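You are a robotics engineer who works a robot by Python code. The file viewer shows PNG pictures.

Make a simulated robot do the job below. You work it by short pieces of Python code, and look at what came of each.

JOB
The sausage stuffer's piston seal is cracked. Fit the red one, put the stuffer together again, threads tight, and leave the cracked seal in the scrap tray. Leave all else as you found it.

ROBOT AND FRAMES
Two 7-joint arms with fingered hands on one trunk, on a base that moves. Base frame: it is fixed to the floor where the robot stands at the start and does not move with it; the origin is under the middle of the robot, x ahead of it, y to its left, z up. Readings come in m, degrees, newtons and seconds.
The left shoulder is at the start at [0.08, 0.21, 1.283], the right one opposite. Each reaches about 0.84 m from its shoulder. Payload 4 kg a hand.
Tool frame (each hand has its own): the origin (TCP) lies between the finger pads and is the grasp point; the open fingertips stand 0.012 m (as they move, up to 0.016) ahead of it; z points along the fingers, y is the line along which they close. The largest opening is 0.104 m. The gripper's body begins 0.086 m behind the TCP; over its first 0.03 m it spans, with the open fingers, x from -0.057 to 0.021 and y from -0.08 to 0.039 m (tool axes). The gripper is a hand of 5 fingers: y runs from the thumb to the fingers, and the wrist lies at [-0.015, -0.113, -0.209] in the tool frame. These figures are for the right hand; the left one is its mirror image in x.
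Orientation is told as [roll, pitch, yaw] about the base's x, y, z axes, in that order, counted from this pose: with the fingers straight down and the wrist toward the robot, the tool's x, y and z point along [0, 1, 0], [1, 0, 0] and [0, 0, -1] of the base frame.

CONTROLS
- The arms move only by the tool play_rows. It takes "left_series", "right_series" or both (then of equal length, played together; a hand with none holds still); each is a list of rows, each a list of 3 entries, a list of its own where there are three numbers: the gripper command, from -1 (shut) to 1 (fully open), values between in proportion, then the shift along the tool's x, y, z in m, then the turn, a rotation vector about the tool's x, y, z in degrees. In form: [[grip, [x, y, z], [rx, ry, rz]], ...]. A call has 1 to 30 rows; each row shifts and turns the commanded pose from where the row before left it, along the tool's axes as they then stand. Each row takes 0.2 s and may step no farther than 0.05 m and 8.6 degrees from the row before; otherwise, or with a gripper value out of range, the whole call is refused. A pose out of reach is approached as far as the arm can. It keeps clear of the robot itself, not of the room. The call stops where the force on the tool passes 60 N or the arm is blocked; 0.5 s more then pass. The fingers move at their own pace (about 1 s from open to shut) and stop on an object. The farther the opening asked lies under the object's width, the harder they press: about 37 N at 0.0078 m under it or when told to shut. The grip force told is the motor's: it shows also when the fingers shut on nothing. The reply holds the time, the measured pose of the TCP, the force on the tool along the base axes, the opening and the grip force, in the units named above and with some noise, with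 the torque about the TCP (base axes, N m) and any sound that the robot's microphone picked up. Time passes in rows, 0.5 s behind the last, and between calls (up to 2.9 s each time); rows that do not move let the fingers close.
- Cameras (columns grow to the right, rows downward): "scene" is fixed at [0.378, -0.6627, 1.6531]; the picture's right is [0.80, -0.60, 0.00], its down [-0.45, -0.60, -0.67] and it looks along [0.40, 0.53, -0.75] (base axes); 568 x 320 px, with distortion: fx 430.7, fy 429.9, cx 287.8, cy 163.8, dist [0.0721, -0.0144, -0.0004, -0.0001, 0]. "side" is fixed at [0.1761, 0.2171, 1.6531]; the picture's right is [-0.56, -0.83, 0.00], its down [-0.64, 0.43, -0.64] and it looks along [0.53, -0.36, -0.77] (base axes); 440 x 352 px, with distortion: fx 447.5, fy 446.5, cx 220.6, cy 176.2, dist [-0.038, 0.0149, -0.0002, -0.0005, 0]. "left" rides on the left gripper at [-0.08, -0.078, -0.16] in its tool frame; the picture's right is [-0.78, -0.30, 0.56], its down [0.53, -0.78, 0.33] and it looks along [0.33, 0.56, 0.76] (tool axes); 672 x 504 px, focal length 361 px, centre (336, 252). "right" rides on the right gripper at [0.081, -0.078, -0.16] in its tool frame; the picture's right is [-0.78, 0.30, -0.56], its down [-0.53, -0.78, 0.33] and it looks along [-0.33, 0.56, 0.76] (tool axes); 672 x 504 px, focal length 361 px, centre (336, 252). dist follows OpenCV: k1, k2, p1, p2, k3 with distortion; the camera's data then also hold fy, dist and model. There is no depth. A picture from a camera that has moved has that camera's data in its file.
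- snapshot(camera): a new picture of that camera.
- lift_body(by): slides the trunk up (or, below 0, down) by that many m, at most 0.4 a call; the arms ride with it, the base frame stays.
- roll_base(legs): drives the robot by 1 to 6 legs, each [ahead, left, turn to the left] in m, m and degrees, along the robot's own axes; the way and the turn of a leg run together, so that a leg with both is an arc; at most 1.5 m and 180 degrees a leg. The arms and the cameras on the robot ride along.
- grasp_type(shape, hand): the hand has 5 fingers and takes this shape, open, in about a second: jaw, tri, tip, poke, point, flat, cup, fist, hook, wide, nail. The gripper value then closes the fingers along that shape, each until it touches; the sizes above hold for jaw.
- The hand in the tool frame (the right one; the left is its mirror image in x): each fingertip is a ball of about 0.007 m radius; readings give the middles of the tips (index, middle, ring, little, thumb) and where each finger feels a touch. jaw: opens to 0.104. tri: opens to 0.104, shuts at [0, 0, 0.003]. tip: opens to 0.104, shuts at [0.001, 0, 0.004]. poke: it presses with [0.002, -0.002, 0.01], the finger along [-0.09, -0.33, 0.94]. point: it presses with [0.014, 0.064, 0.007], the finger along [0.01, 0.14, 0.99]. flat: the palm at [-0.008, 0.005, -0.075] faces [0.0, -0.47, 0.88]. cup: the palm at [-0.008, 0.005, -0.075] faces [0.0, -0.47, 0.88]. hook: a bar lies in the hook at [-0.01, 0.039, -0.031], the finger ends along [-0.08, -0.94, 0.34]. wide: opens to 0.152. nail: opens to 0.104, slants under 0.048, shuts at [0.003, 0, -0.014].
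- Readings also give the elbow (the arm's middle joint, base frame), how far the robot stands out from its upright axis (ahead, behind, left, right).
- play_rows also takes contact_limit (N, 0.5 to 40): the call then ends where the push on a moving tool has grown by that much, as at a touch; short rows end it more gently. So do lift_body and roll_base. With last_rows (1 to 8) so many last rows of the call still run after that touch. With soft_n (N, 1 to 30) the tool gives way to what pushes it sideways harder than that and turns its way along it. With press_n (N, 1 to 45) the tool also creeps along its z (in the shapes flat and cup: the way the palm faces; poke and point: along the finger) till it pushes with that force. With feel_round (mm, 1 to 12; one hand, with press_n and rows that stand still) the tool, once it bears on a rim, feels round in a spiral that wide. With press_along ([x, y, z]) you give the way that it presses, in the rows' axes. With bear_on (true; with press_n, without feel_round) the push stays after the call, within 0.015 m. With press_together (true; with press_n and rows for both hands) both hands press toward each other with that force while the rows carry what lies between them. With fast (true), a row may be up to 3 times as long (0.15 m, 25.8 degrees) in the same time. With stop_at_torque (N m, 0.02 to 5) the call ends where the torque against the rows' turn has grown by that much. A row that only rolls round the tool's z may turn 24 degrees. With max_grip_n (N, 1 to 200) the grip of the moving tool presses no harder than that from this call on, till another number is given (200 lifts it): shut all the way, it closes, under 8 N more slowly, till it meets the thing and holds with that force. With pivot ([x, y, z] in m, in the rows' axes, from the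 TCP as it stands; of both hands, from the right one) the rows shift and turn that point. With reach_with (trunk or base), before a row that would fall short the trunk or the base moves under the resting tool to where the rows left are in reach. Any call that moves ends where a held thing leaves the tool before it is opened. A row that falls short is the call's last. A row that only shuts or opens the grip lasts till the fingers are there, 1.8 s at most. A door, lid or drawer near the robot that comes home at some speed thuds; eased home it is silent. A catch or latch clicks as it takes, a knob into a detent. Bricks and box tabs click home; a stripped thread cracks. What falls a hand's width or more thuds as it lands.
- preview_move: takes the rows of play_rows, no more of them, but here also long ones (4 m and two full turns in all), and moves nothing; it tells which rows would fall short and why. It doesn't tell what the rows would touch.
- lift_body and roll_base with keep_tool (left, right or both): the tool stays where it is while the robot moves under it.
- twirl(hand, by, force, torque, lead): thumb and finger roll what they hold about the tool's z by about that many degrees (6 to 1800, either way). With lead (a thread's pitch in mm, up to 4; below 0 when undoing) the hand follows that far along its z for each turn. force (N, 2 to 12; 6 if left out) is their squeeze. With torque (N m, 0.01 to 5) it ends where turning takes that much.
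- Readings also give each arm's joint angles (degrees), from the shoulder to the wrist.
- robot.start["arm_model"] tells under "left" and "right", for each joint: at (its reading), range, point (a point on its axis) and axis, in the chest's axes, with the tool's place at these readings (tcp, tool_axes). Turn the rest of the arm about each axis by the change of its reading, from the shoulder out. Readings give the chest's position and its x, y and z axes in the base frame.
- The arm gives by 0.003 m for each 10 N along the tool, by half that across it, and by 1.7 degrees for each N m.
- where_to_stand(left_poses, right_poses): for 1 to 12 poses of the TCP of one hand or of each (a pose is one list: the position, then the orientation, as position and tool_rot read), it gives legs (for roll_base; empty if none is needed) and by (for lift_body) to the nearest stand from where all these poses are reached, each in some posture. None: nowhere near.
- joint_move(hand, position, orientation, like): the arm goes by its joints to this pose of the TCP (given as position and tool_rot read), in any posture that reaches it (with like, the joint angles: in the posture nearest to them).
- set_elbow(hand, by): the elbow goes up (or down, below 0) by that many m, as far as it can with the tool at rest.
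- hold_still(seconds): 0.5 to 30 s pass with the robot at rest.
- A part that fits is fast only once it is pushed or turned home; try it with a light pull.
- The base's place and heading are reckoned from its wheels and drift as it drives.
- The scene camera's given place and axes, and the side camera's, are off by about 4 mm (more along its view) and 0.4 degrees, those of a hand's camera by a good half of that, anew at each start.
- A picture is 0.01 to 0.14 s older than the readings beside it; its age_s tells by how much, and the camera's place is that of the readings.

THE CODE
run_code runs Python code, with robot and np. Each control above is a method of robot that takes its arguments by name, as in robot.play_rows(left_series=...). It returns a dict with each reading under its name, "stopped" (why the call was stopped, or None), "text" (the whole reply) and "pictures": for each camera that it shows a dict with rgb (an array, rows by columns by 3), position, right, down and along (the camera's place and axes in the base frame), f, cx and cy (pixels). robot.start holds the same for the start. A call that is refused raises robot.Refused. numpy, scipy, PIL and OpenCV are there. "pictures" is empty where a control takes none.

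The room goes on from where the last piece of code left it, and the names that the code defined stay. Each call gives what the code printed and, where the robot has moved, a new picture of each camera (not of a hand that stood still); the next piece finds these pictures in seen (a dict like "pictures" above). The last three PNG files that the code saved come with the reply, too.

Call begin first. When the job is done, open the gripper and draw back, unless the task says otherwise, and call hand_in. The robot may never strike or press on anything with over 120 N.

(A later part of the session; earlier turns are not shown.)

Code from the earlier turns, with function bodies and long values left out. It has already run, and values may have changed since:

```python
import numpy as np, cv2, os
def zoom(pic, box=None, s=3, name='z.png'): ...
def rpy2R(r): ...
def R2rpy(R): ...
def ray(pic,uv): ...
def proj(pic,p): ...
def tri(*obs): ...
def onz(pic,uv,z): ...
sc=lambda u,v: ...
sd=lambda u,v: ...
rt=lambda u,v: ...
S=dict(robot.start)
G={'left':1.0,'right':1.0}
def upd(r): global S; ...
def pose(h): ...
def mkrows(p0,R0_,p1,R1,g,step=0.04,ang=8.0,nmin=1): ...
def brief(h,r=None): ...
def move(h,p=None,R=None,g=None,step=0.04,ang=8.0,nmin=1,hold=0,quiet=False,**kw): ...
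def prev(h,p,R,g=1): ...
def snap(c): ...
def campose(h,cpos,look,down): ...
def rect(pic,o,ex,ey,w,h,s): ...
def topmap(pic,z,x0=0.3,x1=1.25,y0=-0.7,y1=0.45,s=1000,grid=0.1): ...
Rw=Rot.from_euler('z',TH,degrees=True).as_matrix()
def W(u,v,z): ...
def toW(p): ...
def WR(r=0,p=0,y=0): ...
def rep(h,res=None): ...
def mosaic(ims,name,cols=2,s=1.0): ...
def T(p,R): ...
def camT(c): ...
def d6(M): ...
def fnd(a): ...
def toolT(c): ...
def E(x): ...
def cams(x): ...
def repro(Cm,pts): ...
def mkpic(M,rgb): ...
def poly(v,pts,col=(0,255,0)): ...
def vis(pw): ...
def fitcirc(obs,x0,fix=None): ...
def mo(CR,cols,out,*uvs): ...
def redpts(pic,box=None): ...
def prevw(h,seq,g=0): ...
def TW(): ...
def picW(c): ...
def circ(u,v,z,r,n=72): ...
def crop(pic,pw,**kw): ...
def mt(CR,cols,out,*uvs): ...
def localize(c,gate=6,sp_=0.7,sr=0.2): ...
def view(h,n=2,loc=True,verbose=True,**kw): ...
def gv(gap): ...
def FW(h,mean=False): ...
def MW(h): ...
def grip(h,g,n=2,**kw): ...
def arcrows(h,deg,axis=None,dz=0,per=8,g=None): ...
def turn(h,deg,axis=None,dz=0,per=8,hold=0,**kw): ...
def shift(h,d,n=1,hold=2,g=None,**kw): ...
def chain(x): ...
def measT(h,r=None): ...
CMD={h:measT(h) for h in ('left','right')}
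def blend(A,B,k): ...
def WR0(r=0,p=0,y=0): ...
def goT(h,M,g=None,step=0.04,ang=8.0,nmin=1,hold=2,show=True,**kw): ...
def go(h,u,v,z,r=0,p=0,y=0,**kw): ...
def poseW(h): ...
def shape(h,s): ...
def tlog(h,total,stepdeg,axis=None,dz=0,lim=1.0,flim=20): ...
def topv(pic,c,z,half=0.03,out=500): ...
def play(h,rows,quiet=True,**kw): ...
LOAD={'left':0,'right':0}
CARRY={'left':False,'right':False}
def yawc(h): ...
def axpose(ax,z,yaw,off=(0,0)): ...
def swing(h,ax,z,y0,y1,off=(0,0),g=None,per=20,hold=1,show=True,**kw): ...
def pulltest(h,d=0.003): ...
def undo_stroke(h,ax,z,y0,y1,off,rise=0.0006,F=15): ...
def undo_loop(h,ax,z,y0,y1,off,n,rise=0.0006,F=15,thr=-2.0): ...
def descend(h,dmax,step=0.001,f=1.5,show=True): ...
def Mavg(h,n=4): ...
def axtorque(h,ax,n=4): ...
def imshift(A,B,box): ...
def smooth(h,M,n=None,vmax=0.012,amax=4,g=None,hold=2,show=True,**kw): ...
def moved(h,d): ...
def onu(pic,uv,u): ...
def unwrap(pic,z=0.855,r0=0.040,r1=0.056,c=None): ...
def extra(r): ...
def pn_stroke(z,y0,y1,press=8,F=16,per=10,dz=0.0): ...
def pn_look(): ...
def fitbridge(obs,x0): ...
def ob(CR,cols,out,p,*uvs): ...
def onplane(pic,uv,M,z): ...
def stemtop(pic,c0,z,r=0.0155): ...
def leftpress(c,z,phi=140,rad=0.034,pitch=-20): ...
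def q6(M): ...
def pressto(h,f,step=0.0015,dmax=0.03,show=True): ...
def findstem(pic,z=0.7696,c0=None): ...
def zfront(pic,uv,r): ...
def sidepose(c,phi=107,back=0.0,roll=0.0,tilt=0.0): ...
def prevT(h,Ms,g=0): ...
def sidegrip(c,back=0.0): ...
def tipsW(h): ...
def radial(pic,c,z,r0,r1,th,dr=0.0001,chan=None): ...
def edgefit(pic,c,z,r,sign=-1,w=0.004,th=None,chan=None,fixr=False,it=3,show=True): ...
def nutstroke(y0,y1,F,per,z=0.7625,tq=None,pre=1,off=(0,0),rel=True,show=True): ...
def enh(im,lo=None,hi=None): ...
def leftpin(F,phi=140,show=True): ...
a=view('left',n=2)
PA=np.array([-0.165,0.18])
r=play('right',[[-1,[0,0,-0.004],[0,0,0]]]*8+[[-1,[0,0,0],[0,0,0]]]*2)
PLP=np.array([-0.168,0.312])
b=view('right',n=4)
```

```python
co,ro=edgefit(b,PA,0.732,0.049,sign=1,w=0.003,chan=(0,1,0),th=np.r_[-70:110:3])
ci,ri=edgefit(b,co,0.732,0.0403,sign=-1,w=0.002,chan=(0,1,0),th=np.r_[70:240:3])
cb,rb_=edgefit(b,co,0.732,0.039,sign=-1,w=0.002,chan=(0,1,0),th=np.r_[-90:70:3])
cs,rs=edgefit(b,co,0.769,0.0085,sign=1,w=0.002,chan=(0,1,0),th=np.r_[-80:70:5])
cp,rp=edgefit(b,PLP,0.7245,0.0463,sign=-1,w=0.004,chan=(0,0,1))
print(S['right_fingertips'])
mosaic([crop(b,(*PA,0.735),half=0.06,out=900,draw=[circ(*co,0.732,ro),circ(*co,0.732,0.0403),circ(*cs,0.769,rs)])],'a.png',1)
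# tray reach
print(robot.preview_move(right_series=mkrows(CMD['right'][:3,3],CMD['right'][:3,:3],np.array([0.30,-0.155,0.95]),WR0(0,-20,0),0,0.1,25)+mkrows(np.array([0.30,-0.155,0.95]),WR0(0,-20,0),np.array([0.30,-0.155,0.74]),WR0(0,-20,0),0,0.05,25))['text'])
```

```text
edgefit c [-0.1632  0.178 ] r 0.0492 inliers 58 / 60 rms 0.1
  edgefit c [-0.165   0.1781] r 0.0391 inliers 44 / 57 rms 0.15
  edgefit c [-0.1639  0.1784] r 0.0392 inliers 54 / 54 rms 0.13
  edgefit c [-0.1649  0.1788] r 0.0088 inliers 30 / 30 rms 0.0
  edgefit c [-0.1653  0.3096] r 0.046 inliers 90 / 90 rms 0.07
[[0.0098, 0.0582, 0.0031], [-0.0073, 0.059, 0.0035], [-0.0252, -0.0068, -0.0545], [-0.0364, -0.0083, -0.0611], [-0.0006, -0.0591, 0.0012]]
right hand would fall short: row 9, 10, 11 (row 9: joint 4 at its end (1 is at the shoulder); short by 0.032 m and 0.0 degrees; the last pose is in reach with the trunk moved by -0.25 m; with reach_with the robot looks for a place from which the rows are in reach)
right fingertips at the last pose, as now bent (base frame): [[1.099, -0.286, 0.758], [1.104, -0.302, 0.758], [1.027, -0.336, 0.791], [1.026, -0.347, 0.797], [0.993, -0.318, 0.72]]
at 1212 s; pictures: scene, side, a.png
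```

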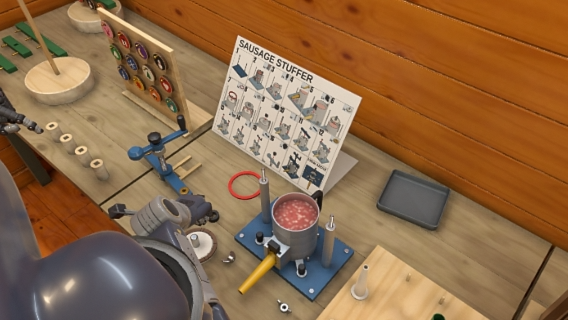

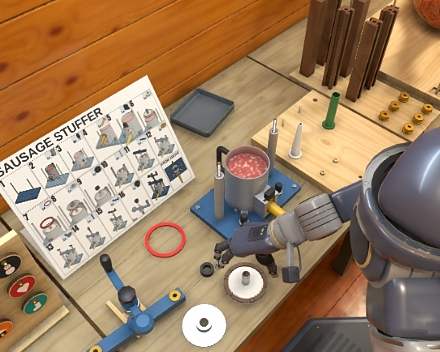

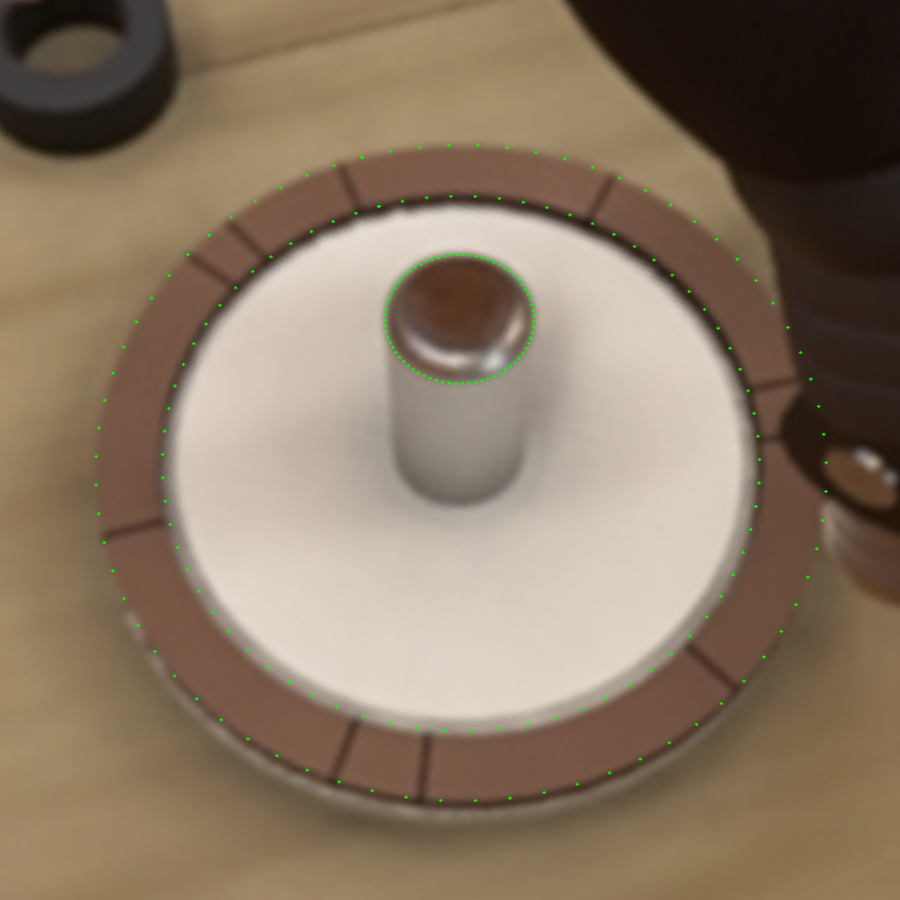

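```python
sc=picW(snap('scene'));sd=picW(snap('side'))
TR=np.array([0.303,-0.155])
mosaic([topv(sc,TR,0.745,half=0.15,out=600),topv(sd,TR,0.745,half=0.15,out=600)],'a.png',2)
def basepose(u,v,z,r,p,y):
    R=Rw@WR0(r,p,y);return [float(x) for x in W(u,v,z)]+[float(x) for x in R2rpy(R)]
for p_ in (0,-10,-20,-30):
    r=robot.where_to_stand(right_poses=[basepose(0.29,-0.155,0.745,0,p_,0)]);print(p_,r['text'][:200])
```

```text
0 legs: [[0.15, 0.0, 0.0]]
by: -0.2
-10 legs: [[0.15, 0.0, 0.0]]
by: -0.1
-20 legs: [[0.15, 0.0, 0.0]]
by: -0.1
-30 legs: [[0.075, 0.0, 0.0]]
by: -0.2
at 1214 s; pictures: scene, side, a.png
```

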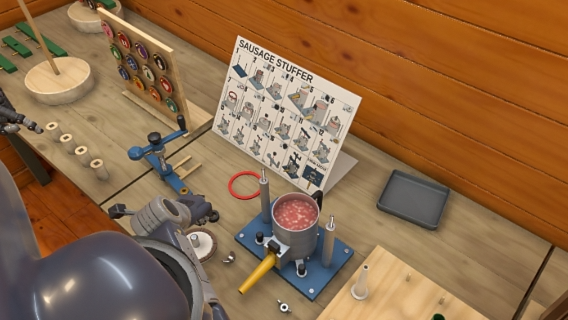

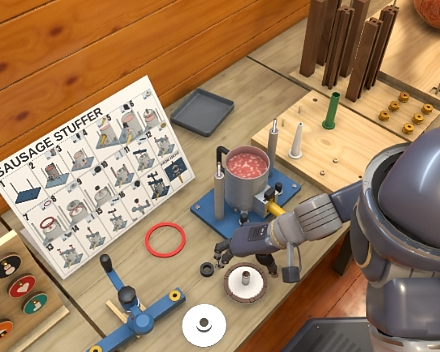

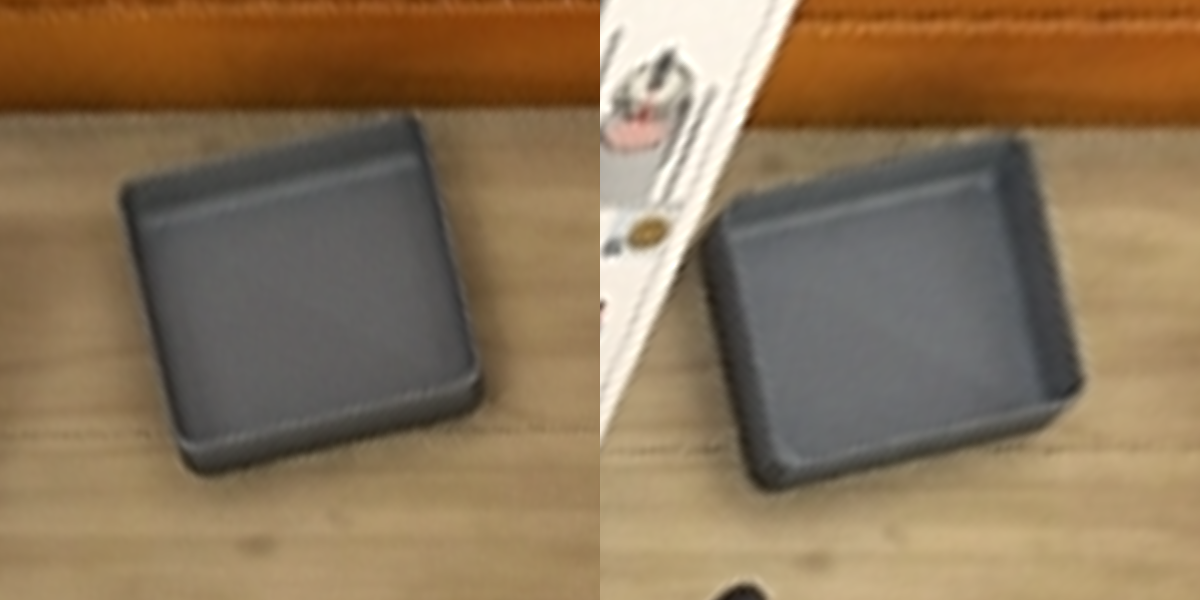

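```python
def fine(h,target,n=2,tol=0.0005,tries=2,show=True):
    # visual correction of the tool position toward target (W)
    for k in range(tries+1):
        v_=view(h,n=n,verbose=False);e=np.array(target)-v_['tool'][:3,3]
        if show: print('  fine err mm',(e*1000).round(1),'rpy',R2rpy(v_['tool'][:3,:3]).round(2))
        if np.abs(e).max()<tol or k==tries or np.abs(e).max()>0.006: return v_
        p,R=poseW(h);play(h,[[G[h],[float(x) for x in R.T@e],[0,0,0]]]+[[G[h],[0,0,0],[0,0,0]]]*1)
def drawtips(h,v_):
    M=v_['tool'];return [circ(*(M[:3,3]+M[:3,:3]@np.array(S[h+'_fingertips'][i])),0.007,n=24) for i in (0,1,4)]
go('right',co[0]-0.0005,co[1]-0.001,0.745,0,-1,0,step=0.015)
b=fine('right',[co[0],co[1]-0.001,0.745])
co2,ro=edgefit(b,co,0.732,0.0492,sign=1,w=0.002,chan=(0,1,0),th=np.r_[20:100:3])
mosaic([crop(b,(*co,0.735),half=0.075,out=900,draw=[circ(*co,0.732,0.0492)]+drawtips('right',b))],'a.png',1)
```

```text
right t 1217.8 W [-0.1634  0.1766  0.7454] rpy [-0.1 -1.3  0. ] F [-0.9  0.1  0. ] M [0.   0.01 0.  ] gap 0.0974 gf 0.0 stop None
  fine err mm [-0.7  0.7 -0.8] rpy [-0.23 -1.17 -0.11]
  fine err mm [ 0.4 -0.3 -0.4] rpy [-0.19 -1.12  0.02]
  edgefit c [-0.1652  0.1762] r 0.0517 inliers 27 / 27 rms 0.11
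at 1219 s; pictures: scene, right, side, a.png
```

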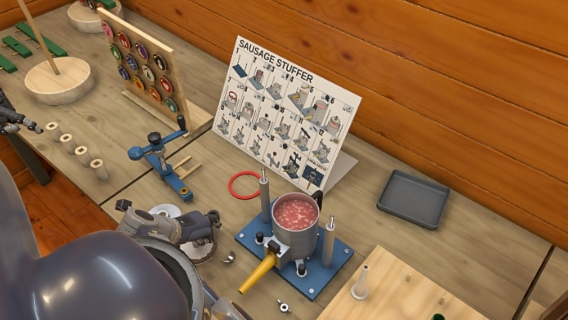

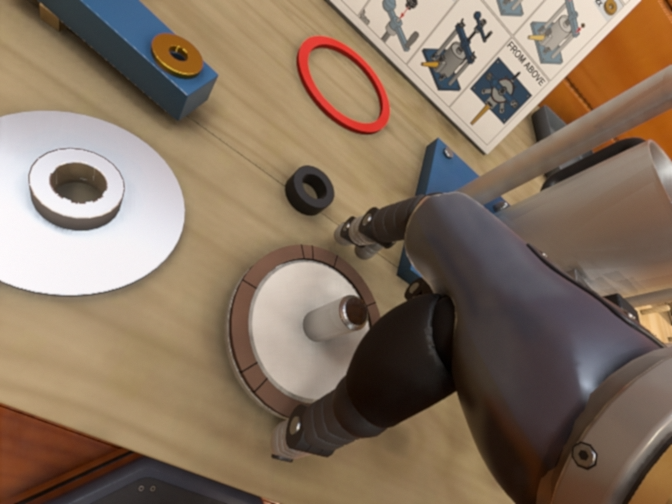

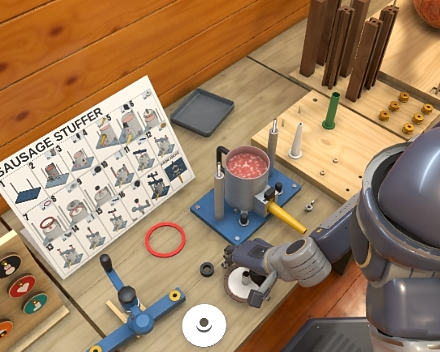

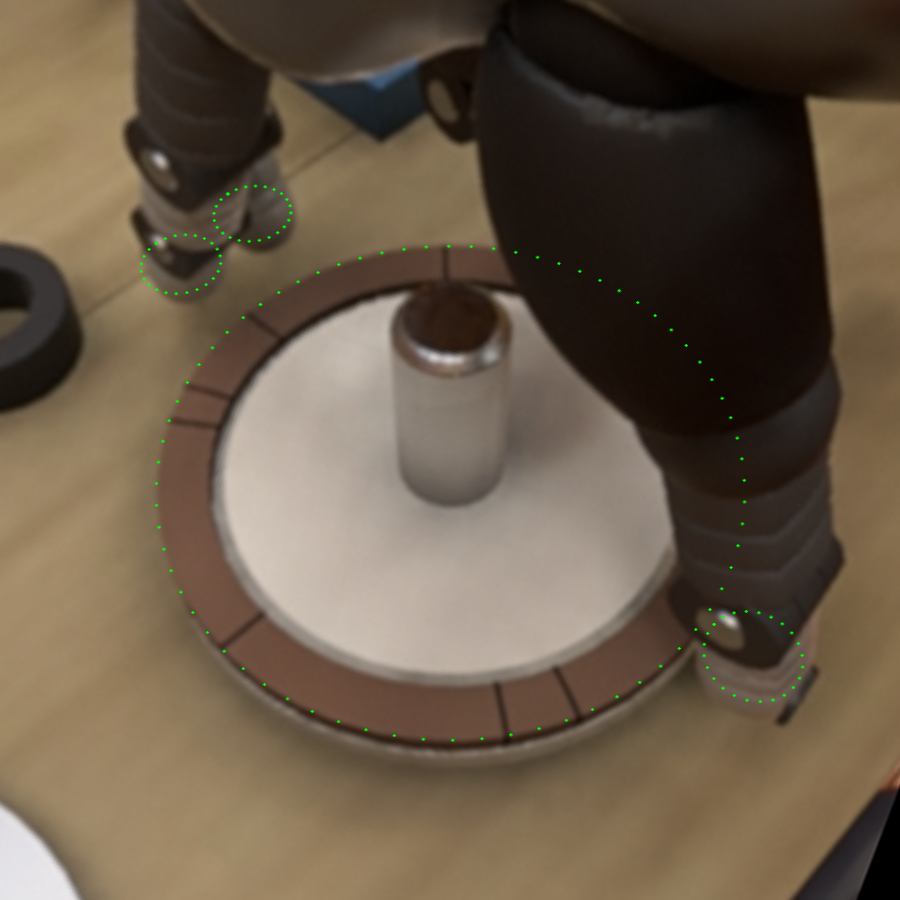

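```python
shift('right',[0,0,-0.0115],n=4,hold=2)
b=fine('right',[co[0],co[1]-0.001,0.7336],tries=1)
r=play('right',[[gv(0.075),[0,0,0],[0,0,0]]]*5,max_grip_n=3);rep('right',r);print(S['right_fingertips'])
b0=view('right',n=2,verbose=False)
r=play('right',[[G['right'],[0,0,-0.0015],[0,0,0]]]*6+[[G['right'],[0,0,0],[0,0,0]]]*3);rep('right',r);print(FW('right',True).round(2))
b=view('right',n=2)
mosaic([crop(x,(*co,0.735),half=0.075,out=650) for x in (b0,b)],'a.png',2)
```

```text
right t 1222.1 W [-0.1654  0.1771  0.7323] rpy [-0.2 -1.3  0.1] F [-0.6  0.2  0.5] M [-0.01  0.02  0.01] gap 0.0974 gf 0.0 stop None
  fine err mm [1.7 0.4 0.6] rpy [-0.15 -1.11  0.08]
  fine err mm [-0.4 -0.3  0.3] rpy [-0.23 -1.17  0.08]
right t 1224.9 W [-0.1636  0.1772  0.7326] rpy [-0.2 -1.2  0.1] F [0.4 0.3 0.9] M [-0.05 -0.02  0.01] gap 0.0921 gf 3.1 stop None
   >> right_touch: [[0.009, 0.0474, 0.0009], [-0.0075, 0.0496, 0.0042], -, -, [0.0015, -0.0475, -0.0016]]
[[0.0088, 0.0536, 0.0039], [-0.0084, 0.0538, 0.0042], [-0.0253, -0.0058, -0.0607], [-0.0364, -0.0065, -0.0655], [-0.0002, -0.0546, 0.0028]]
right t 1226.8 W [-0.1629  0.1778  0.7423] rpy [-0.2 -1.3  0.1] F [ 0.1 -0.2  0.5] M [ 0.01 -0.    0.02] gap 0.0922 gf 2.9 stop None
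   >> right_touch: [[0.008, 0.048, 0.0009], [-0.0065, 0.0484, 0.0038], -, -, [0.0003, -0.048, -0.0003]]
[ 0.21  0.15 -0.27]
  loc right n 31 tool W [-0.1625  0.1773  0.7427] rpy [-0.25 -1.1  -0.01] corr mm [ 0.4 -0.5  0.1]
at 1227 s; pictures: scene, right, side, a.png
```

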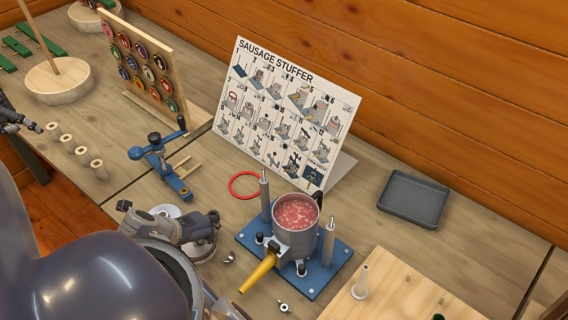

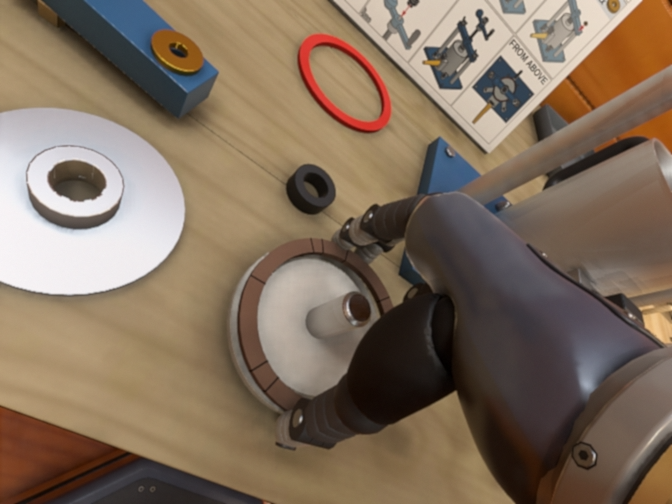

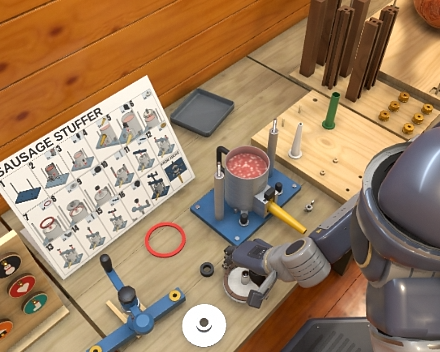

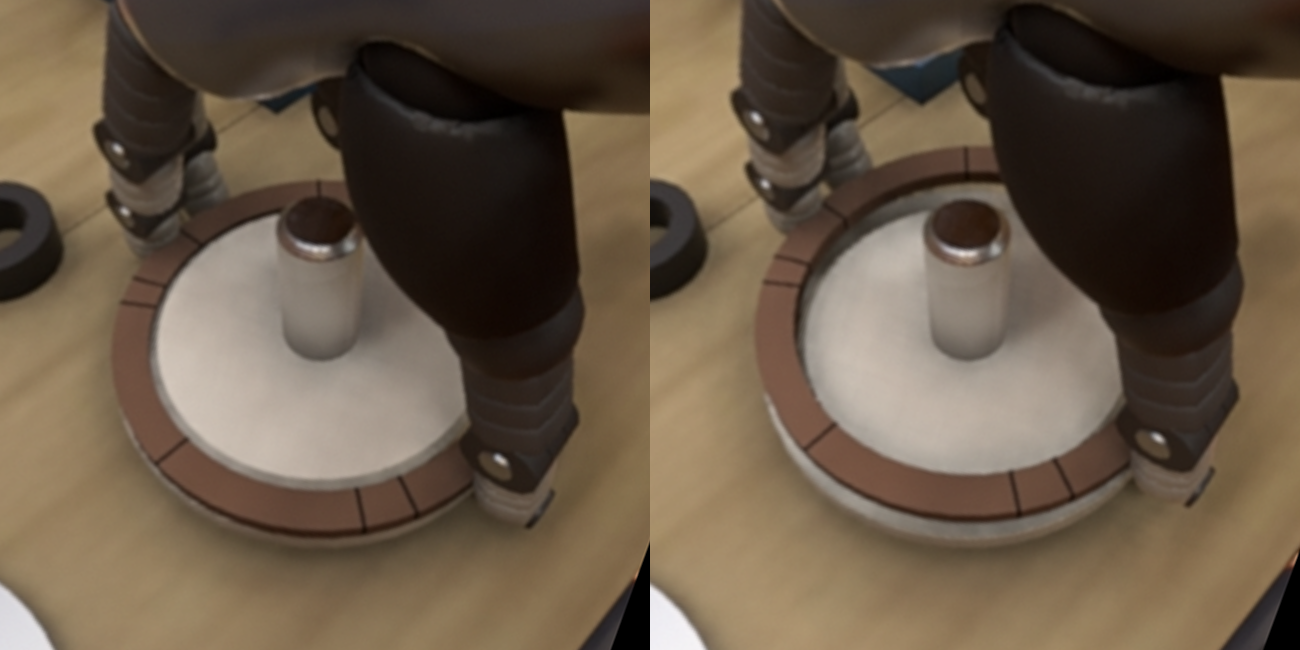

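```python
CARRY['right']=True;SEAL_INHAND=b
r=play('right',[[G['right'],[0,0,-0.006],[0,0,0]]]*8,max_grip_n=4)
smooth('right',T([-0.18,0.12,0.98],WR0(0,-1,0)),vmax=0.03,show=False)
smooth('right',T([-0.12,-0.16,1.01],WR0(0,-5,0)),vmax=0.035,show=False)
smooth('right',T([0.20,-0.16,1.0],WR0(0,-18,6)),vmax=0.035)
print('elbow',toW(np.array(S['right_elbow'])),S['right_joint angles'],'left elbow',toW(np.array(S['left_elbow'])))
b=view('right',n=2,loc=False)
mosaic([b],'a.png',1)
```

```text
right t 1238.5 W [ 0.2001 -0.1608  1.0007] rpy [ -0.  -17.8   6. ] F [ 0.2 -0.4 -0.5] M [ 0.02  0.02 -0.03] gap 0.0903 gf 3.7 stop None
   >> right_touch: [[0.0072, 0.0482, 0.0012], [-0.0074, 0.0478, 0.0039], -, -, [-0.0003, -0.0473, 0.0002]]
elbow [-0.2399 -0.2414  1.0452] [17.0, 41.6, -24.7, 71.7, 15.4, -54.7, 2.3] left elbow [-0.6002  0.4044  1.1054]
at 1239 s; pictures: scene, right, side, a.png
```

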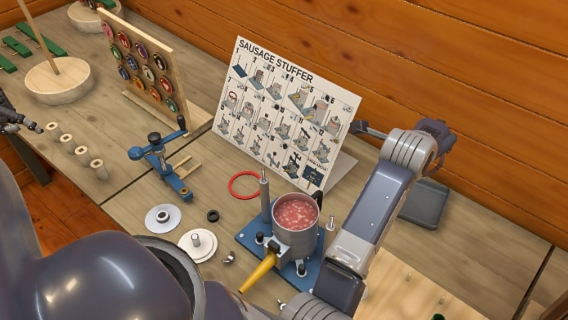

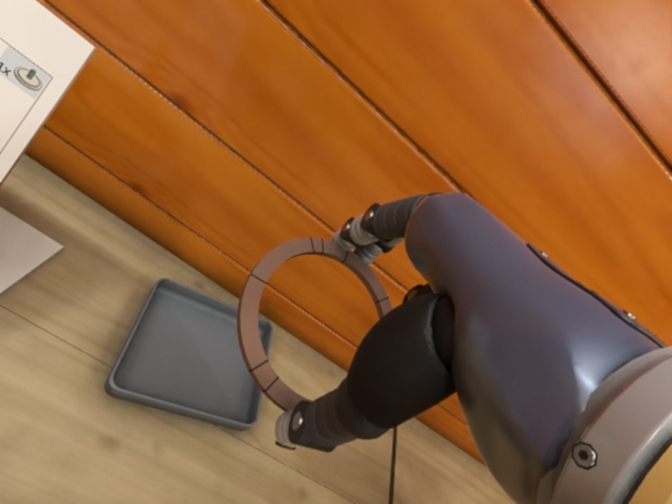

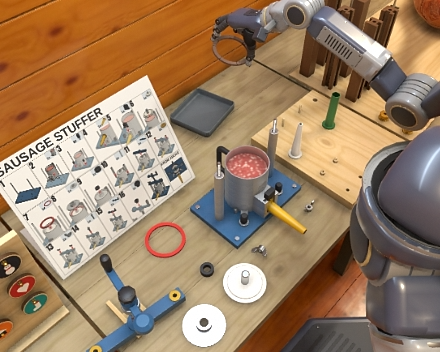

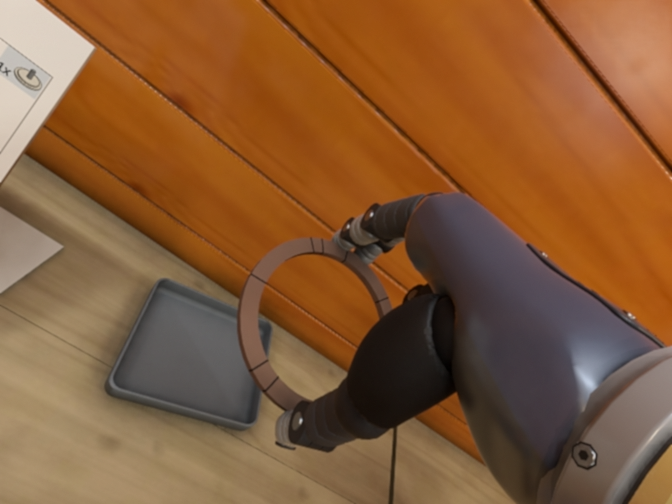

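```python
cor=np.array([onz(b,uv,0.741) for uv in [(162,279),(272,322),(254,428),(105,388)]]);print(cor,cor.mean(0))
TRC=cor.mean(0)[:2]
prevT('right',[T([TRC[0],TRC[1],0.965],WR0(0,-20,10))])
smooth('right',T([TRC[0]+0.002,TRC[1],0.975],WR0(0,-20,10)),vmax=0.02)
print('elbow',toW(np.array(S['right_elbow'])),S['right_joint angles'],S['chest position'])
M=measT('right');print('wrist',M[:3,3]+M[:3,:3]@[-0.015,-0.113,-0.209])
```

```text
[[ 0.3556 -0.061   0.741 ]
 [ 0.3964 -0.2094  0.741 ]
 [ 0.2584 -0.2417  0.741 ]
 [ 0.2212 -0.0886  0.741 ]] [ 0.3079 -0.1502  0.741 ]
[2] every row is in reach
right t 1241.4 W [ 0.3116 -0.1508  0.9743] rpy [ -0.1 -19.8   9.7] F [-0.4 -0.5 -0.8] M [-0.02 -0.03  0.05] gap 0.0929 gf 4.3 stop None
   >> right_touch: [[0.0092, 0.0481, 0.0014], [-0.0082, 0.0481, 0.006], -, -, [0.0015, -0.0481, -0.0004]]
elbow [-0.1638 -0.2158  1.1258] [7.3, 62.2, -22.4, 27.4, 30.8, -31.6, -13.5] [0.2304, -0.2856, 1.282]
wrist [ 0.1395 -0.1951  1.1327]
at 1241 s; pictures: scene, right, side
```

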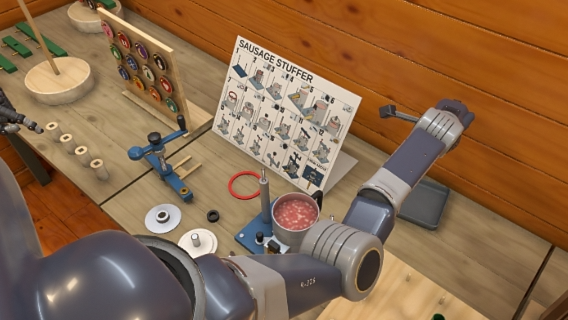

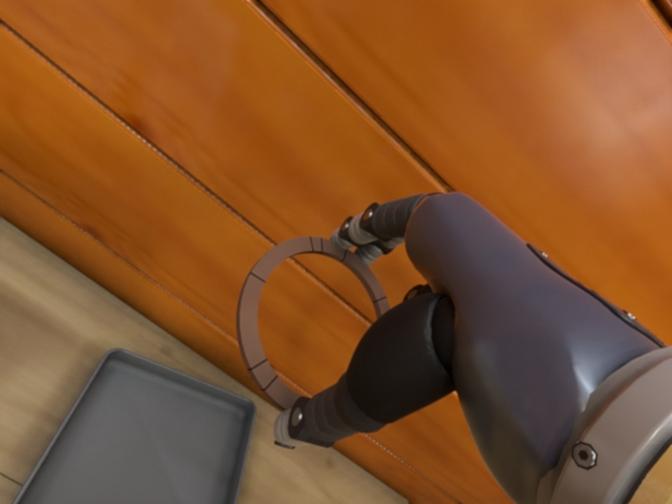

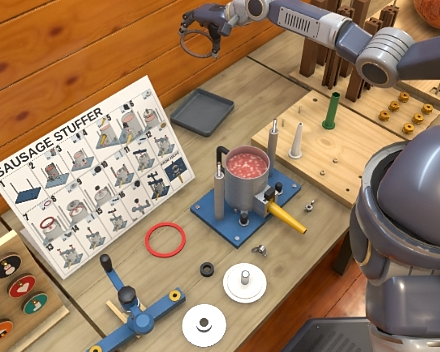

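```python
r=upd(robot.set_elbow(hand='right',by=0.09));print(r['text'].split('\n')[-1]);print('elbow',toW(np.array(S['right_elbow'])),S['right_joint angles']);rep('right')
r=upd(robot.lift_body(by=-0.15,keep_tool='left',contact_limit=6));rep('right',r);rep('left')
CMD['right']=measT('right');CMD['left']=measT('left')
print('elbow',toW(np.array(S['right_elbow'])),S['chest position'])
b=view('right',n=2,loc=False);a=view('left',n=2,loc=False)
mosaic([b,a],'a.png',2)
```

```text
chest axes: [[0.9783, 0.2071, -0.002], [-0.2071, 0.9783, -0.0009], [0.0018, 0.0013, 1.0]]
elbow [-0.14   -0.2783  1.2148] [16.0, 76.7, -99.1, 27.5, 84.4, -17.2, 8.3]
right t 1243.5 W [ 0.3117 -0.1512  0.9749] rpy [ -0.1 -19.9   9.7] F [ 0.5  0.4 -0.3] M [-0.02  0.06 -0.06] gap 0.0926 gf 4.0 stop None
right t 1253.7 W [ 0.3119 -0.1513  0.8259] rpy [ -0.1 -19.8   9.7] F [-0.   0.4 -0.9] M [ 0.03  0.   -0.03] gap 0.0919 gf 3.9 stop None
   >> right_touch: [[0.009, 0.0478, 0.0024], [-0.0069, 0.0481, 0.0039], -, -, [0.0006, -0.0484, 0.0002]]
left t 1253.7 W [-0.3143  0.5292  0.9936] rpy [ -0.2 -15.1 -40.1] F [-0.2 -0.1 -0.4] M [-0.01  0.    0.03] gap 0.0003 gf 0.1 stop None
elbow [-0.1396 -0.279   1.0691] [0.23, -0.2861, 1.1333]
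at 1254 s; pictures: scene, right, side, a.png
```

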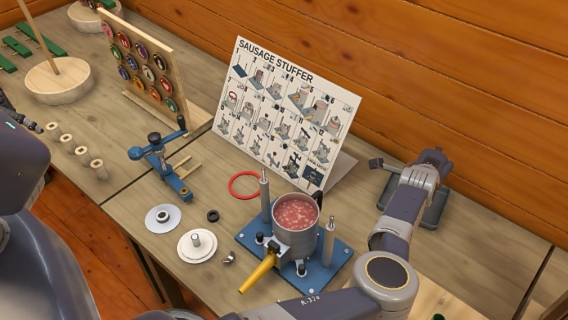

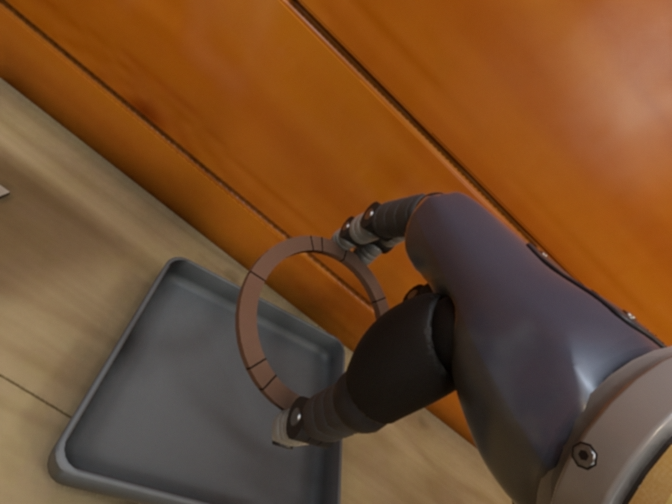

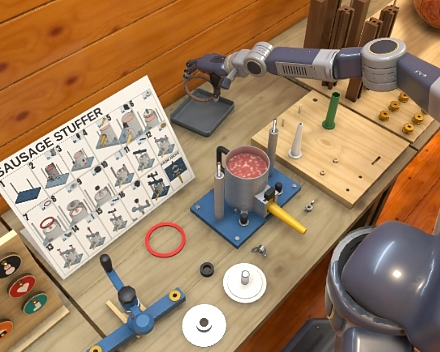

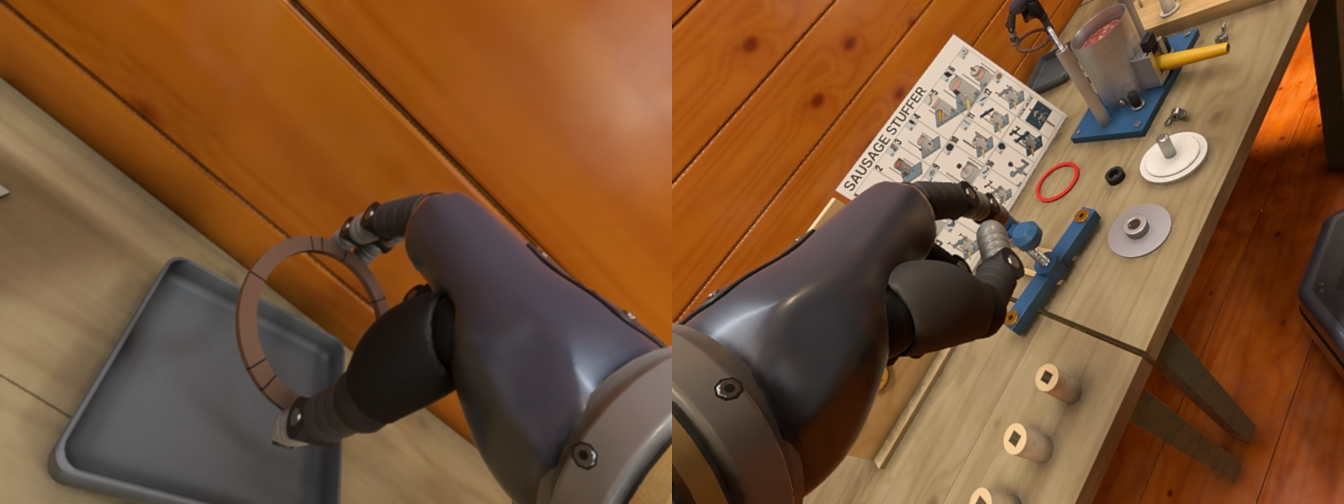

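```python
print(np.array([onz(b,uv,0.741) for uv in [(177,258),(343,343),(52,462)]]))
r=upd(robot.lift_body(by=-0.066,keep_tool='left',contact_limit=3));rep('right',r)
CMD['right']=measT('right');b0=view('right',n=1,loc=False)
if not r['stopped']:
    r=play('right',[[1.0,[0,0,0],[0,0,0]]]*3);rep('right',r);CARRY['right']=False
b1=view('right',n=1,loc=False)
mosaic([b0,b1],'a.png',2)
```

```text
[[ 0.3584 -0.0606  0.741 ]
 [ 0.3956 -0.2112  0.741 ]
 [ 0.2262 -0.0886  0.741 ]]
right t 1255.3 W [ 0.3107 -0.1508  0.8078] rpy [ -0.1 -19.8   9.7] F [-0.3 -0.   0.4] M [ 0.   -0.04  0.03] gap 0.0914 gf 3.7 stop None
   >> left hand out of reach, approached as far as the arm can: row 1
   >> right_touch: [[0.0085, 0.048, 0.0015], [-0.0071, 0.0484, 0.0037], -, -, [-0.0003, -0.0477, -0.0006]]
right t 1256.7 W [ 0.3107 -0.1509  0.8077] rpy [ -0.1 -19.8   9.7] F [-0.5 -0.2  0. ] M [0.   0.01 0.03] gap 0.0968 gf 0.1 stop None
at 1257 s; pictures: scene, right, side, a.png
```

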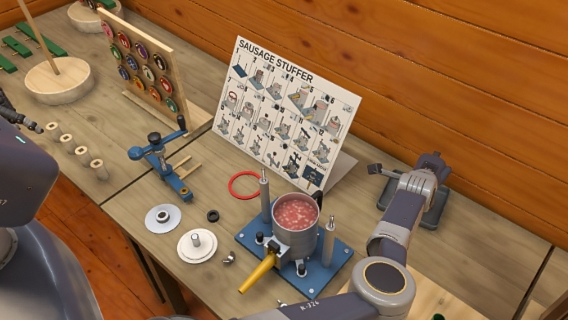

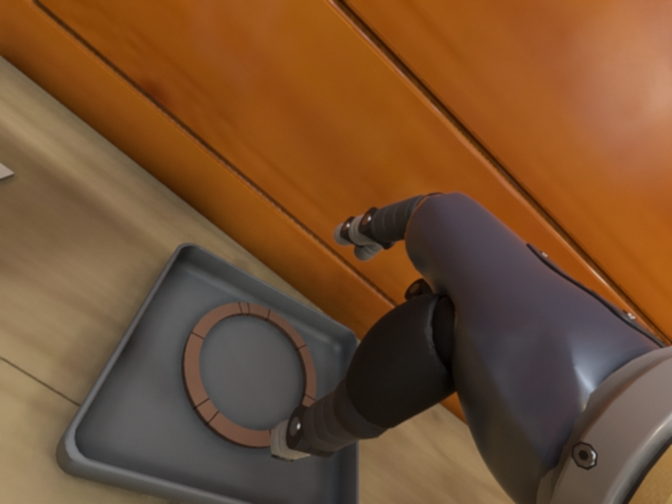

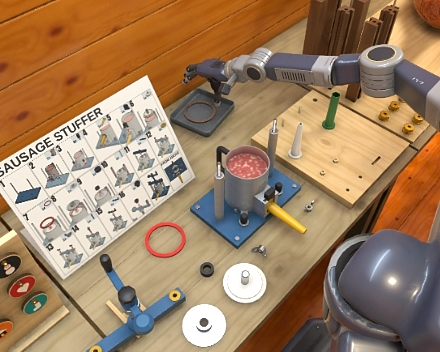

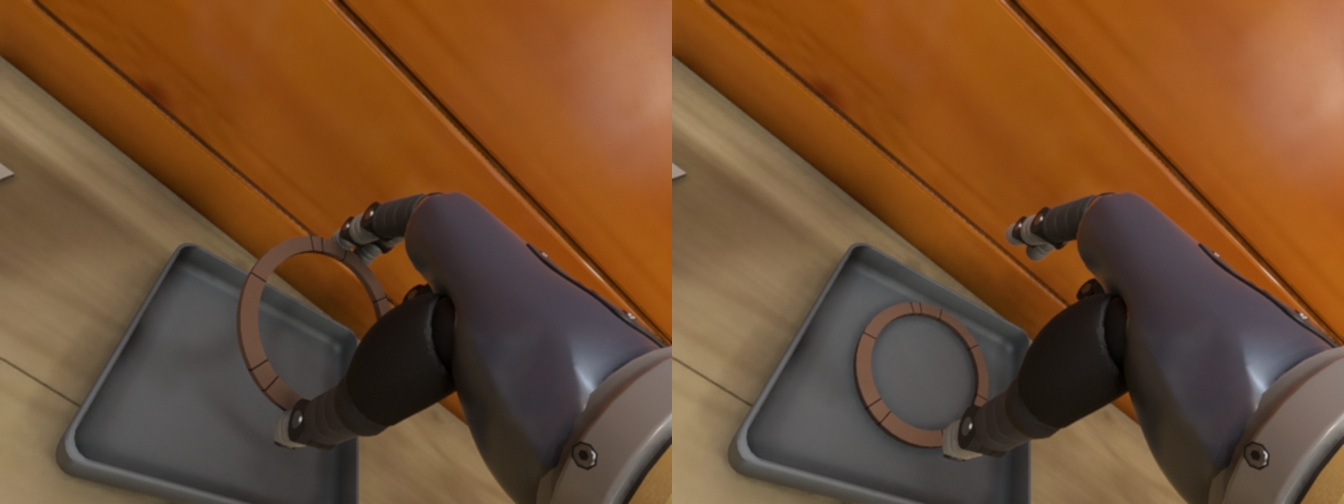

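```python
print(S['chest position'])
r=upd(robot.lift_body(by=round(1.283-S['chest position'][2],3),keep_tool='left'));rep('right',r);rep('left');print(S['chest position'])
CMD['right']=measT('right');CMD['left']=measT('left')
go('right',0.18,-0.16,1.02,0,-12,5,show=False)
r=upd(robot.set_elbow(hand='right',by=-0.2));print('elbow',toW(np.array(S['right_elbow'])),S['right_joint angles'])
CMD['right']=measT('right')
go('right',-0.08,-0.05,1.02,0,0,0,show=False)
go('right',-0.08,0.21,1.0,0,0,20,show=False)
RS=np.array([0.0545,0.226])
go('right',0.035,0.22,0.81,0,0,20)
b=view('right',n=4)
print('elbow',toW(np.array(S['right_elbow'])),S['right_joint angles'])
cr,rr=edgefit(b,RS,0.7243,0.0493,sign=1,w=0.003,chan=(0,1,0),th=np.r_[-30:110:3])
cr2,rr2=edgefit(b,RS,0.7243,0.0403,sign=-1,w=0.003,chan=(0,1,0),th=np.r_[80:220:3])
mosaic([crop(b,(*RS,0.724),half=0.07,out=800,draw=[circ(*cr,0.7243,rr),circ(*cr,0.7205,rr)])],'a.png',1)
```

```text
[0.2296, -0.2862, 1.117]
right t 1261.8 W [ 0.3112 -0.1505  0.9723] rpy [ -0.1 -19.8   9.7] F [0.8 0.  0.6] M [-0.   -0.01  0.01] gap 0.0968 gf 0.1 stop None
left t 1261.8 W [-0.3135  0.5296  0.9936] rpy [ -0.2 -15.1 -40.1] F [-0.1  0.3 -0.1] M [ 0.02 -0.    0.01] gap 0.0003 gf 0.0 stop None
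[0.2292, -0.2857, 1.2801]
   (rebased by [-3.2  0.9 -1.4 -0.2 -0.1 -0.2] )
elbow [-0.2311 -0.2921  1.0779] [27.8, 50.1, -44.7, 75.5, 23.8, -63.7, 14.5]
   (rebased by [ 3.  -2.   0.7 -0.2  0.2  0.2] )
right t 1271.5 W [0.0345 0.2194 0.8102] rpy [ 0.1  0.1 20.2] F [-0.2  0.1  0. ] M [0.   0.02 0.01] gap 0.0968 gf 0.1 stop None
  loc right n 91 tool W [0.0354 0.2196 0.8101] rpy [ 0.14  0.11 20.08] corr mm [ 0.5  0.3 -0.4]
elbow [-0.2147 -0.0936  1.0766] [-27.1, 49.1, -53.3, 38.1, 9.8, -49.2, 51.5]
  edgefit c [0.0536 0.2258] r 0.0491 inliers 45 / 47 rms 0.12
  edgefit c [0.0541 0.226 ] r 0.0409 inliers 46 / 47 rms 0.12
at 1272 s; pictures: scene, right, side, a.png
```

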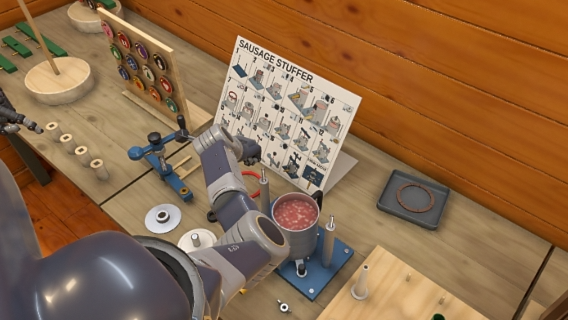

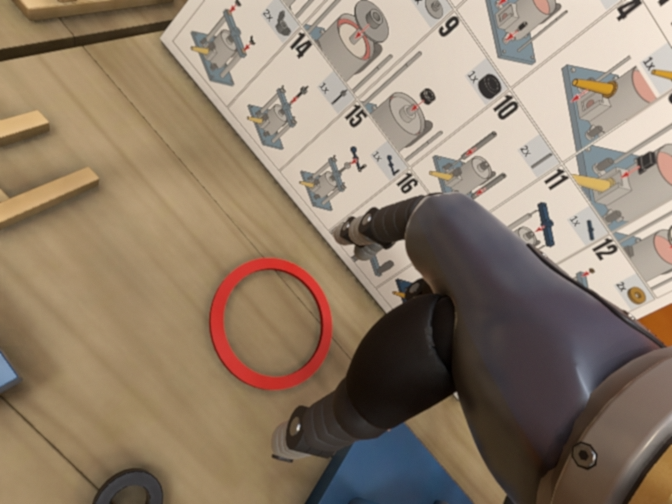

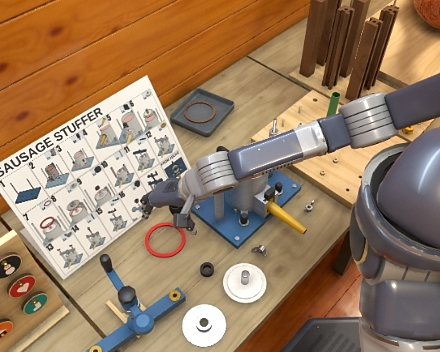

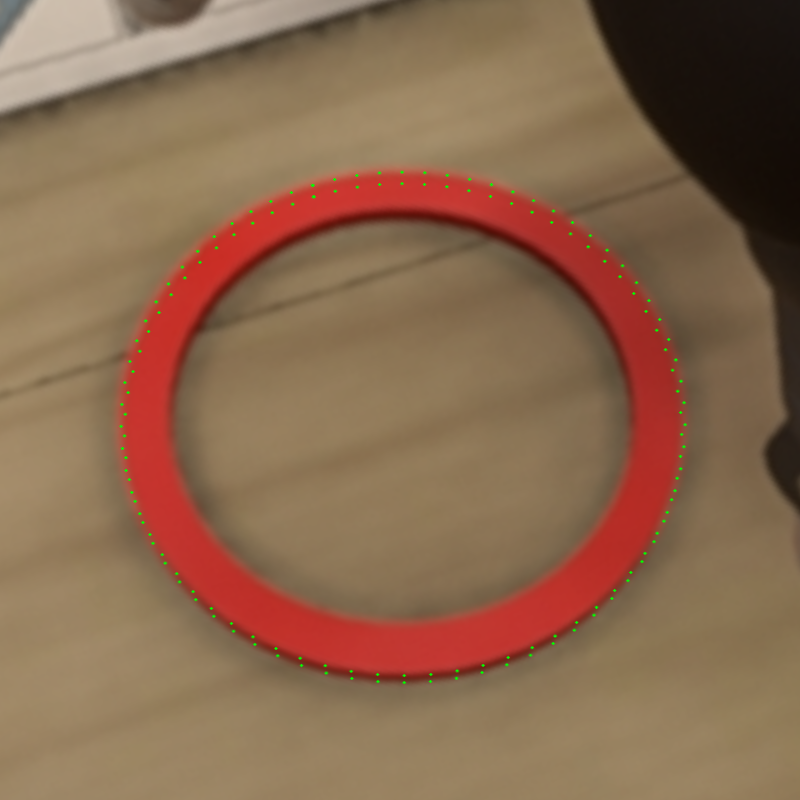

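```python
RS=np.array([0.0539,0.2259])
go('right',-0.05,0.21,0.99,0,0,20,show=False)
go('right',-0.14,-0.16,1.0,0,0,70)
shape('left','tri');print(S['left_fingertips'])
prevw('left',[(-0.15,0.26,1.03,0,0,-15),(RS[0],RS[1],0.90,0,0,-15),(RS[0],RS[1],0.728,0,0,-15)])
go('left',-0.25,0.28,1.03,0,0,-15,show=False)
go('left',RS[0]-0.02,RS[1],0.98,0,0,-15,show=False)
go('left',RS[0],RS[1],0.80,0,-1,-15,step=0.025)
print('elbow',toW(np.array(S['left_elbow'])),S['left_joint angles'],S['left_fingertips'])
a=view('left',n=3)
mosaic([crop(a,(*RS,0.724),half=0.08,out=700,draw=[circ(*RS,0.7243,0.0492)]),a],'a.png',2)
```

```text
right t 1278.2 W [-0.1406 -0.1598  0.9993] rpy [ 0.2 -0.1 70.1] F [ 0.2  0.9 -0.7] M [ 0.01  0.03 -0.03] gap 0.0968 gf 0.1 stop None
[[-0.0092, 0.0596, 0.0027], [0.0093, 0.0537, 0.0048], [0.0245, -0.0067, -0.0554], [0.0362, -0.0088, -0.0629], [-0.0017, -0.0565, 0.0015]]
[1, 2, 3] left hand would fall short: row 2, 3 (row 2: joint 1 at its end (1 is at the shoulder); short by 0.112 m and 0.0 degrees; another posture of the arm reaches the last pose; with reach_with the robot looks for a place from which the rows are in reach)
left fingertips at the last pose, as now bent (base frame): [[0.786, 0.003, 0.725], [0.783, 0.021, 0.724], [0.722, 0.04, 0.783], [0.72, 0.051, 0.79], [0.67, 0.018, 0.726]]
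   (rebased by [ 32.9 -22.    4.5  -2.2  -0.5   3.7] )
left t 1286.8 W [0.0557 0.2282 0.7996] rpy [ -0.  -1. -15.] F [-1.   1.1 -0.7] M [0.   0.02 0.  ] gap 0.0976 gf 0.1 stop None
elbow [-0.3399  0.1681  0.9994] [-34.4, 22.9, 56.2, 74.4, 5.1, -57.1, -41.5] [[-0.0075, 0.0597, 0.0029], [0.0089, 0.0594, 0.004], [0.0245, -0.0067, -0.0554], [0.0359, -0.0081, -0.0621], [-0.0004, -0.0604, 0.0017]]
  loc left n 65 tool W [0.0556 0.2267 0.7996] rpy [  0.07  -1.08 -15.1 ] corr mm [-0.  -0.9 -0.3]
at 1287 s; pictures: scene, right, left, side, a.png
```

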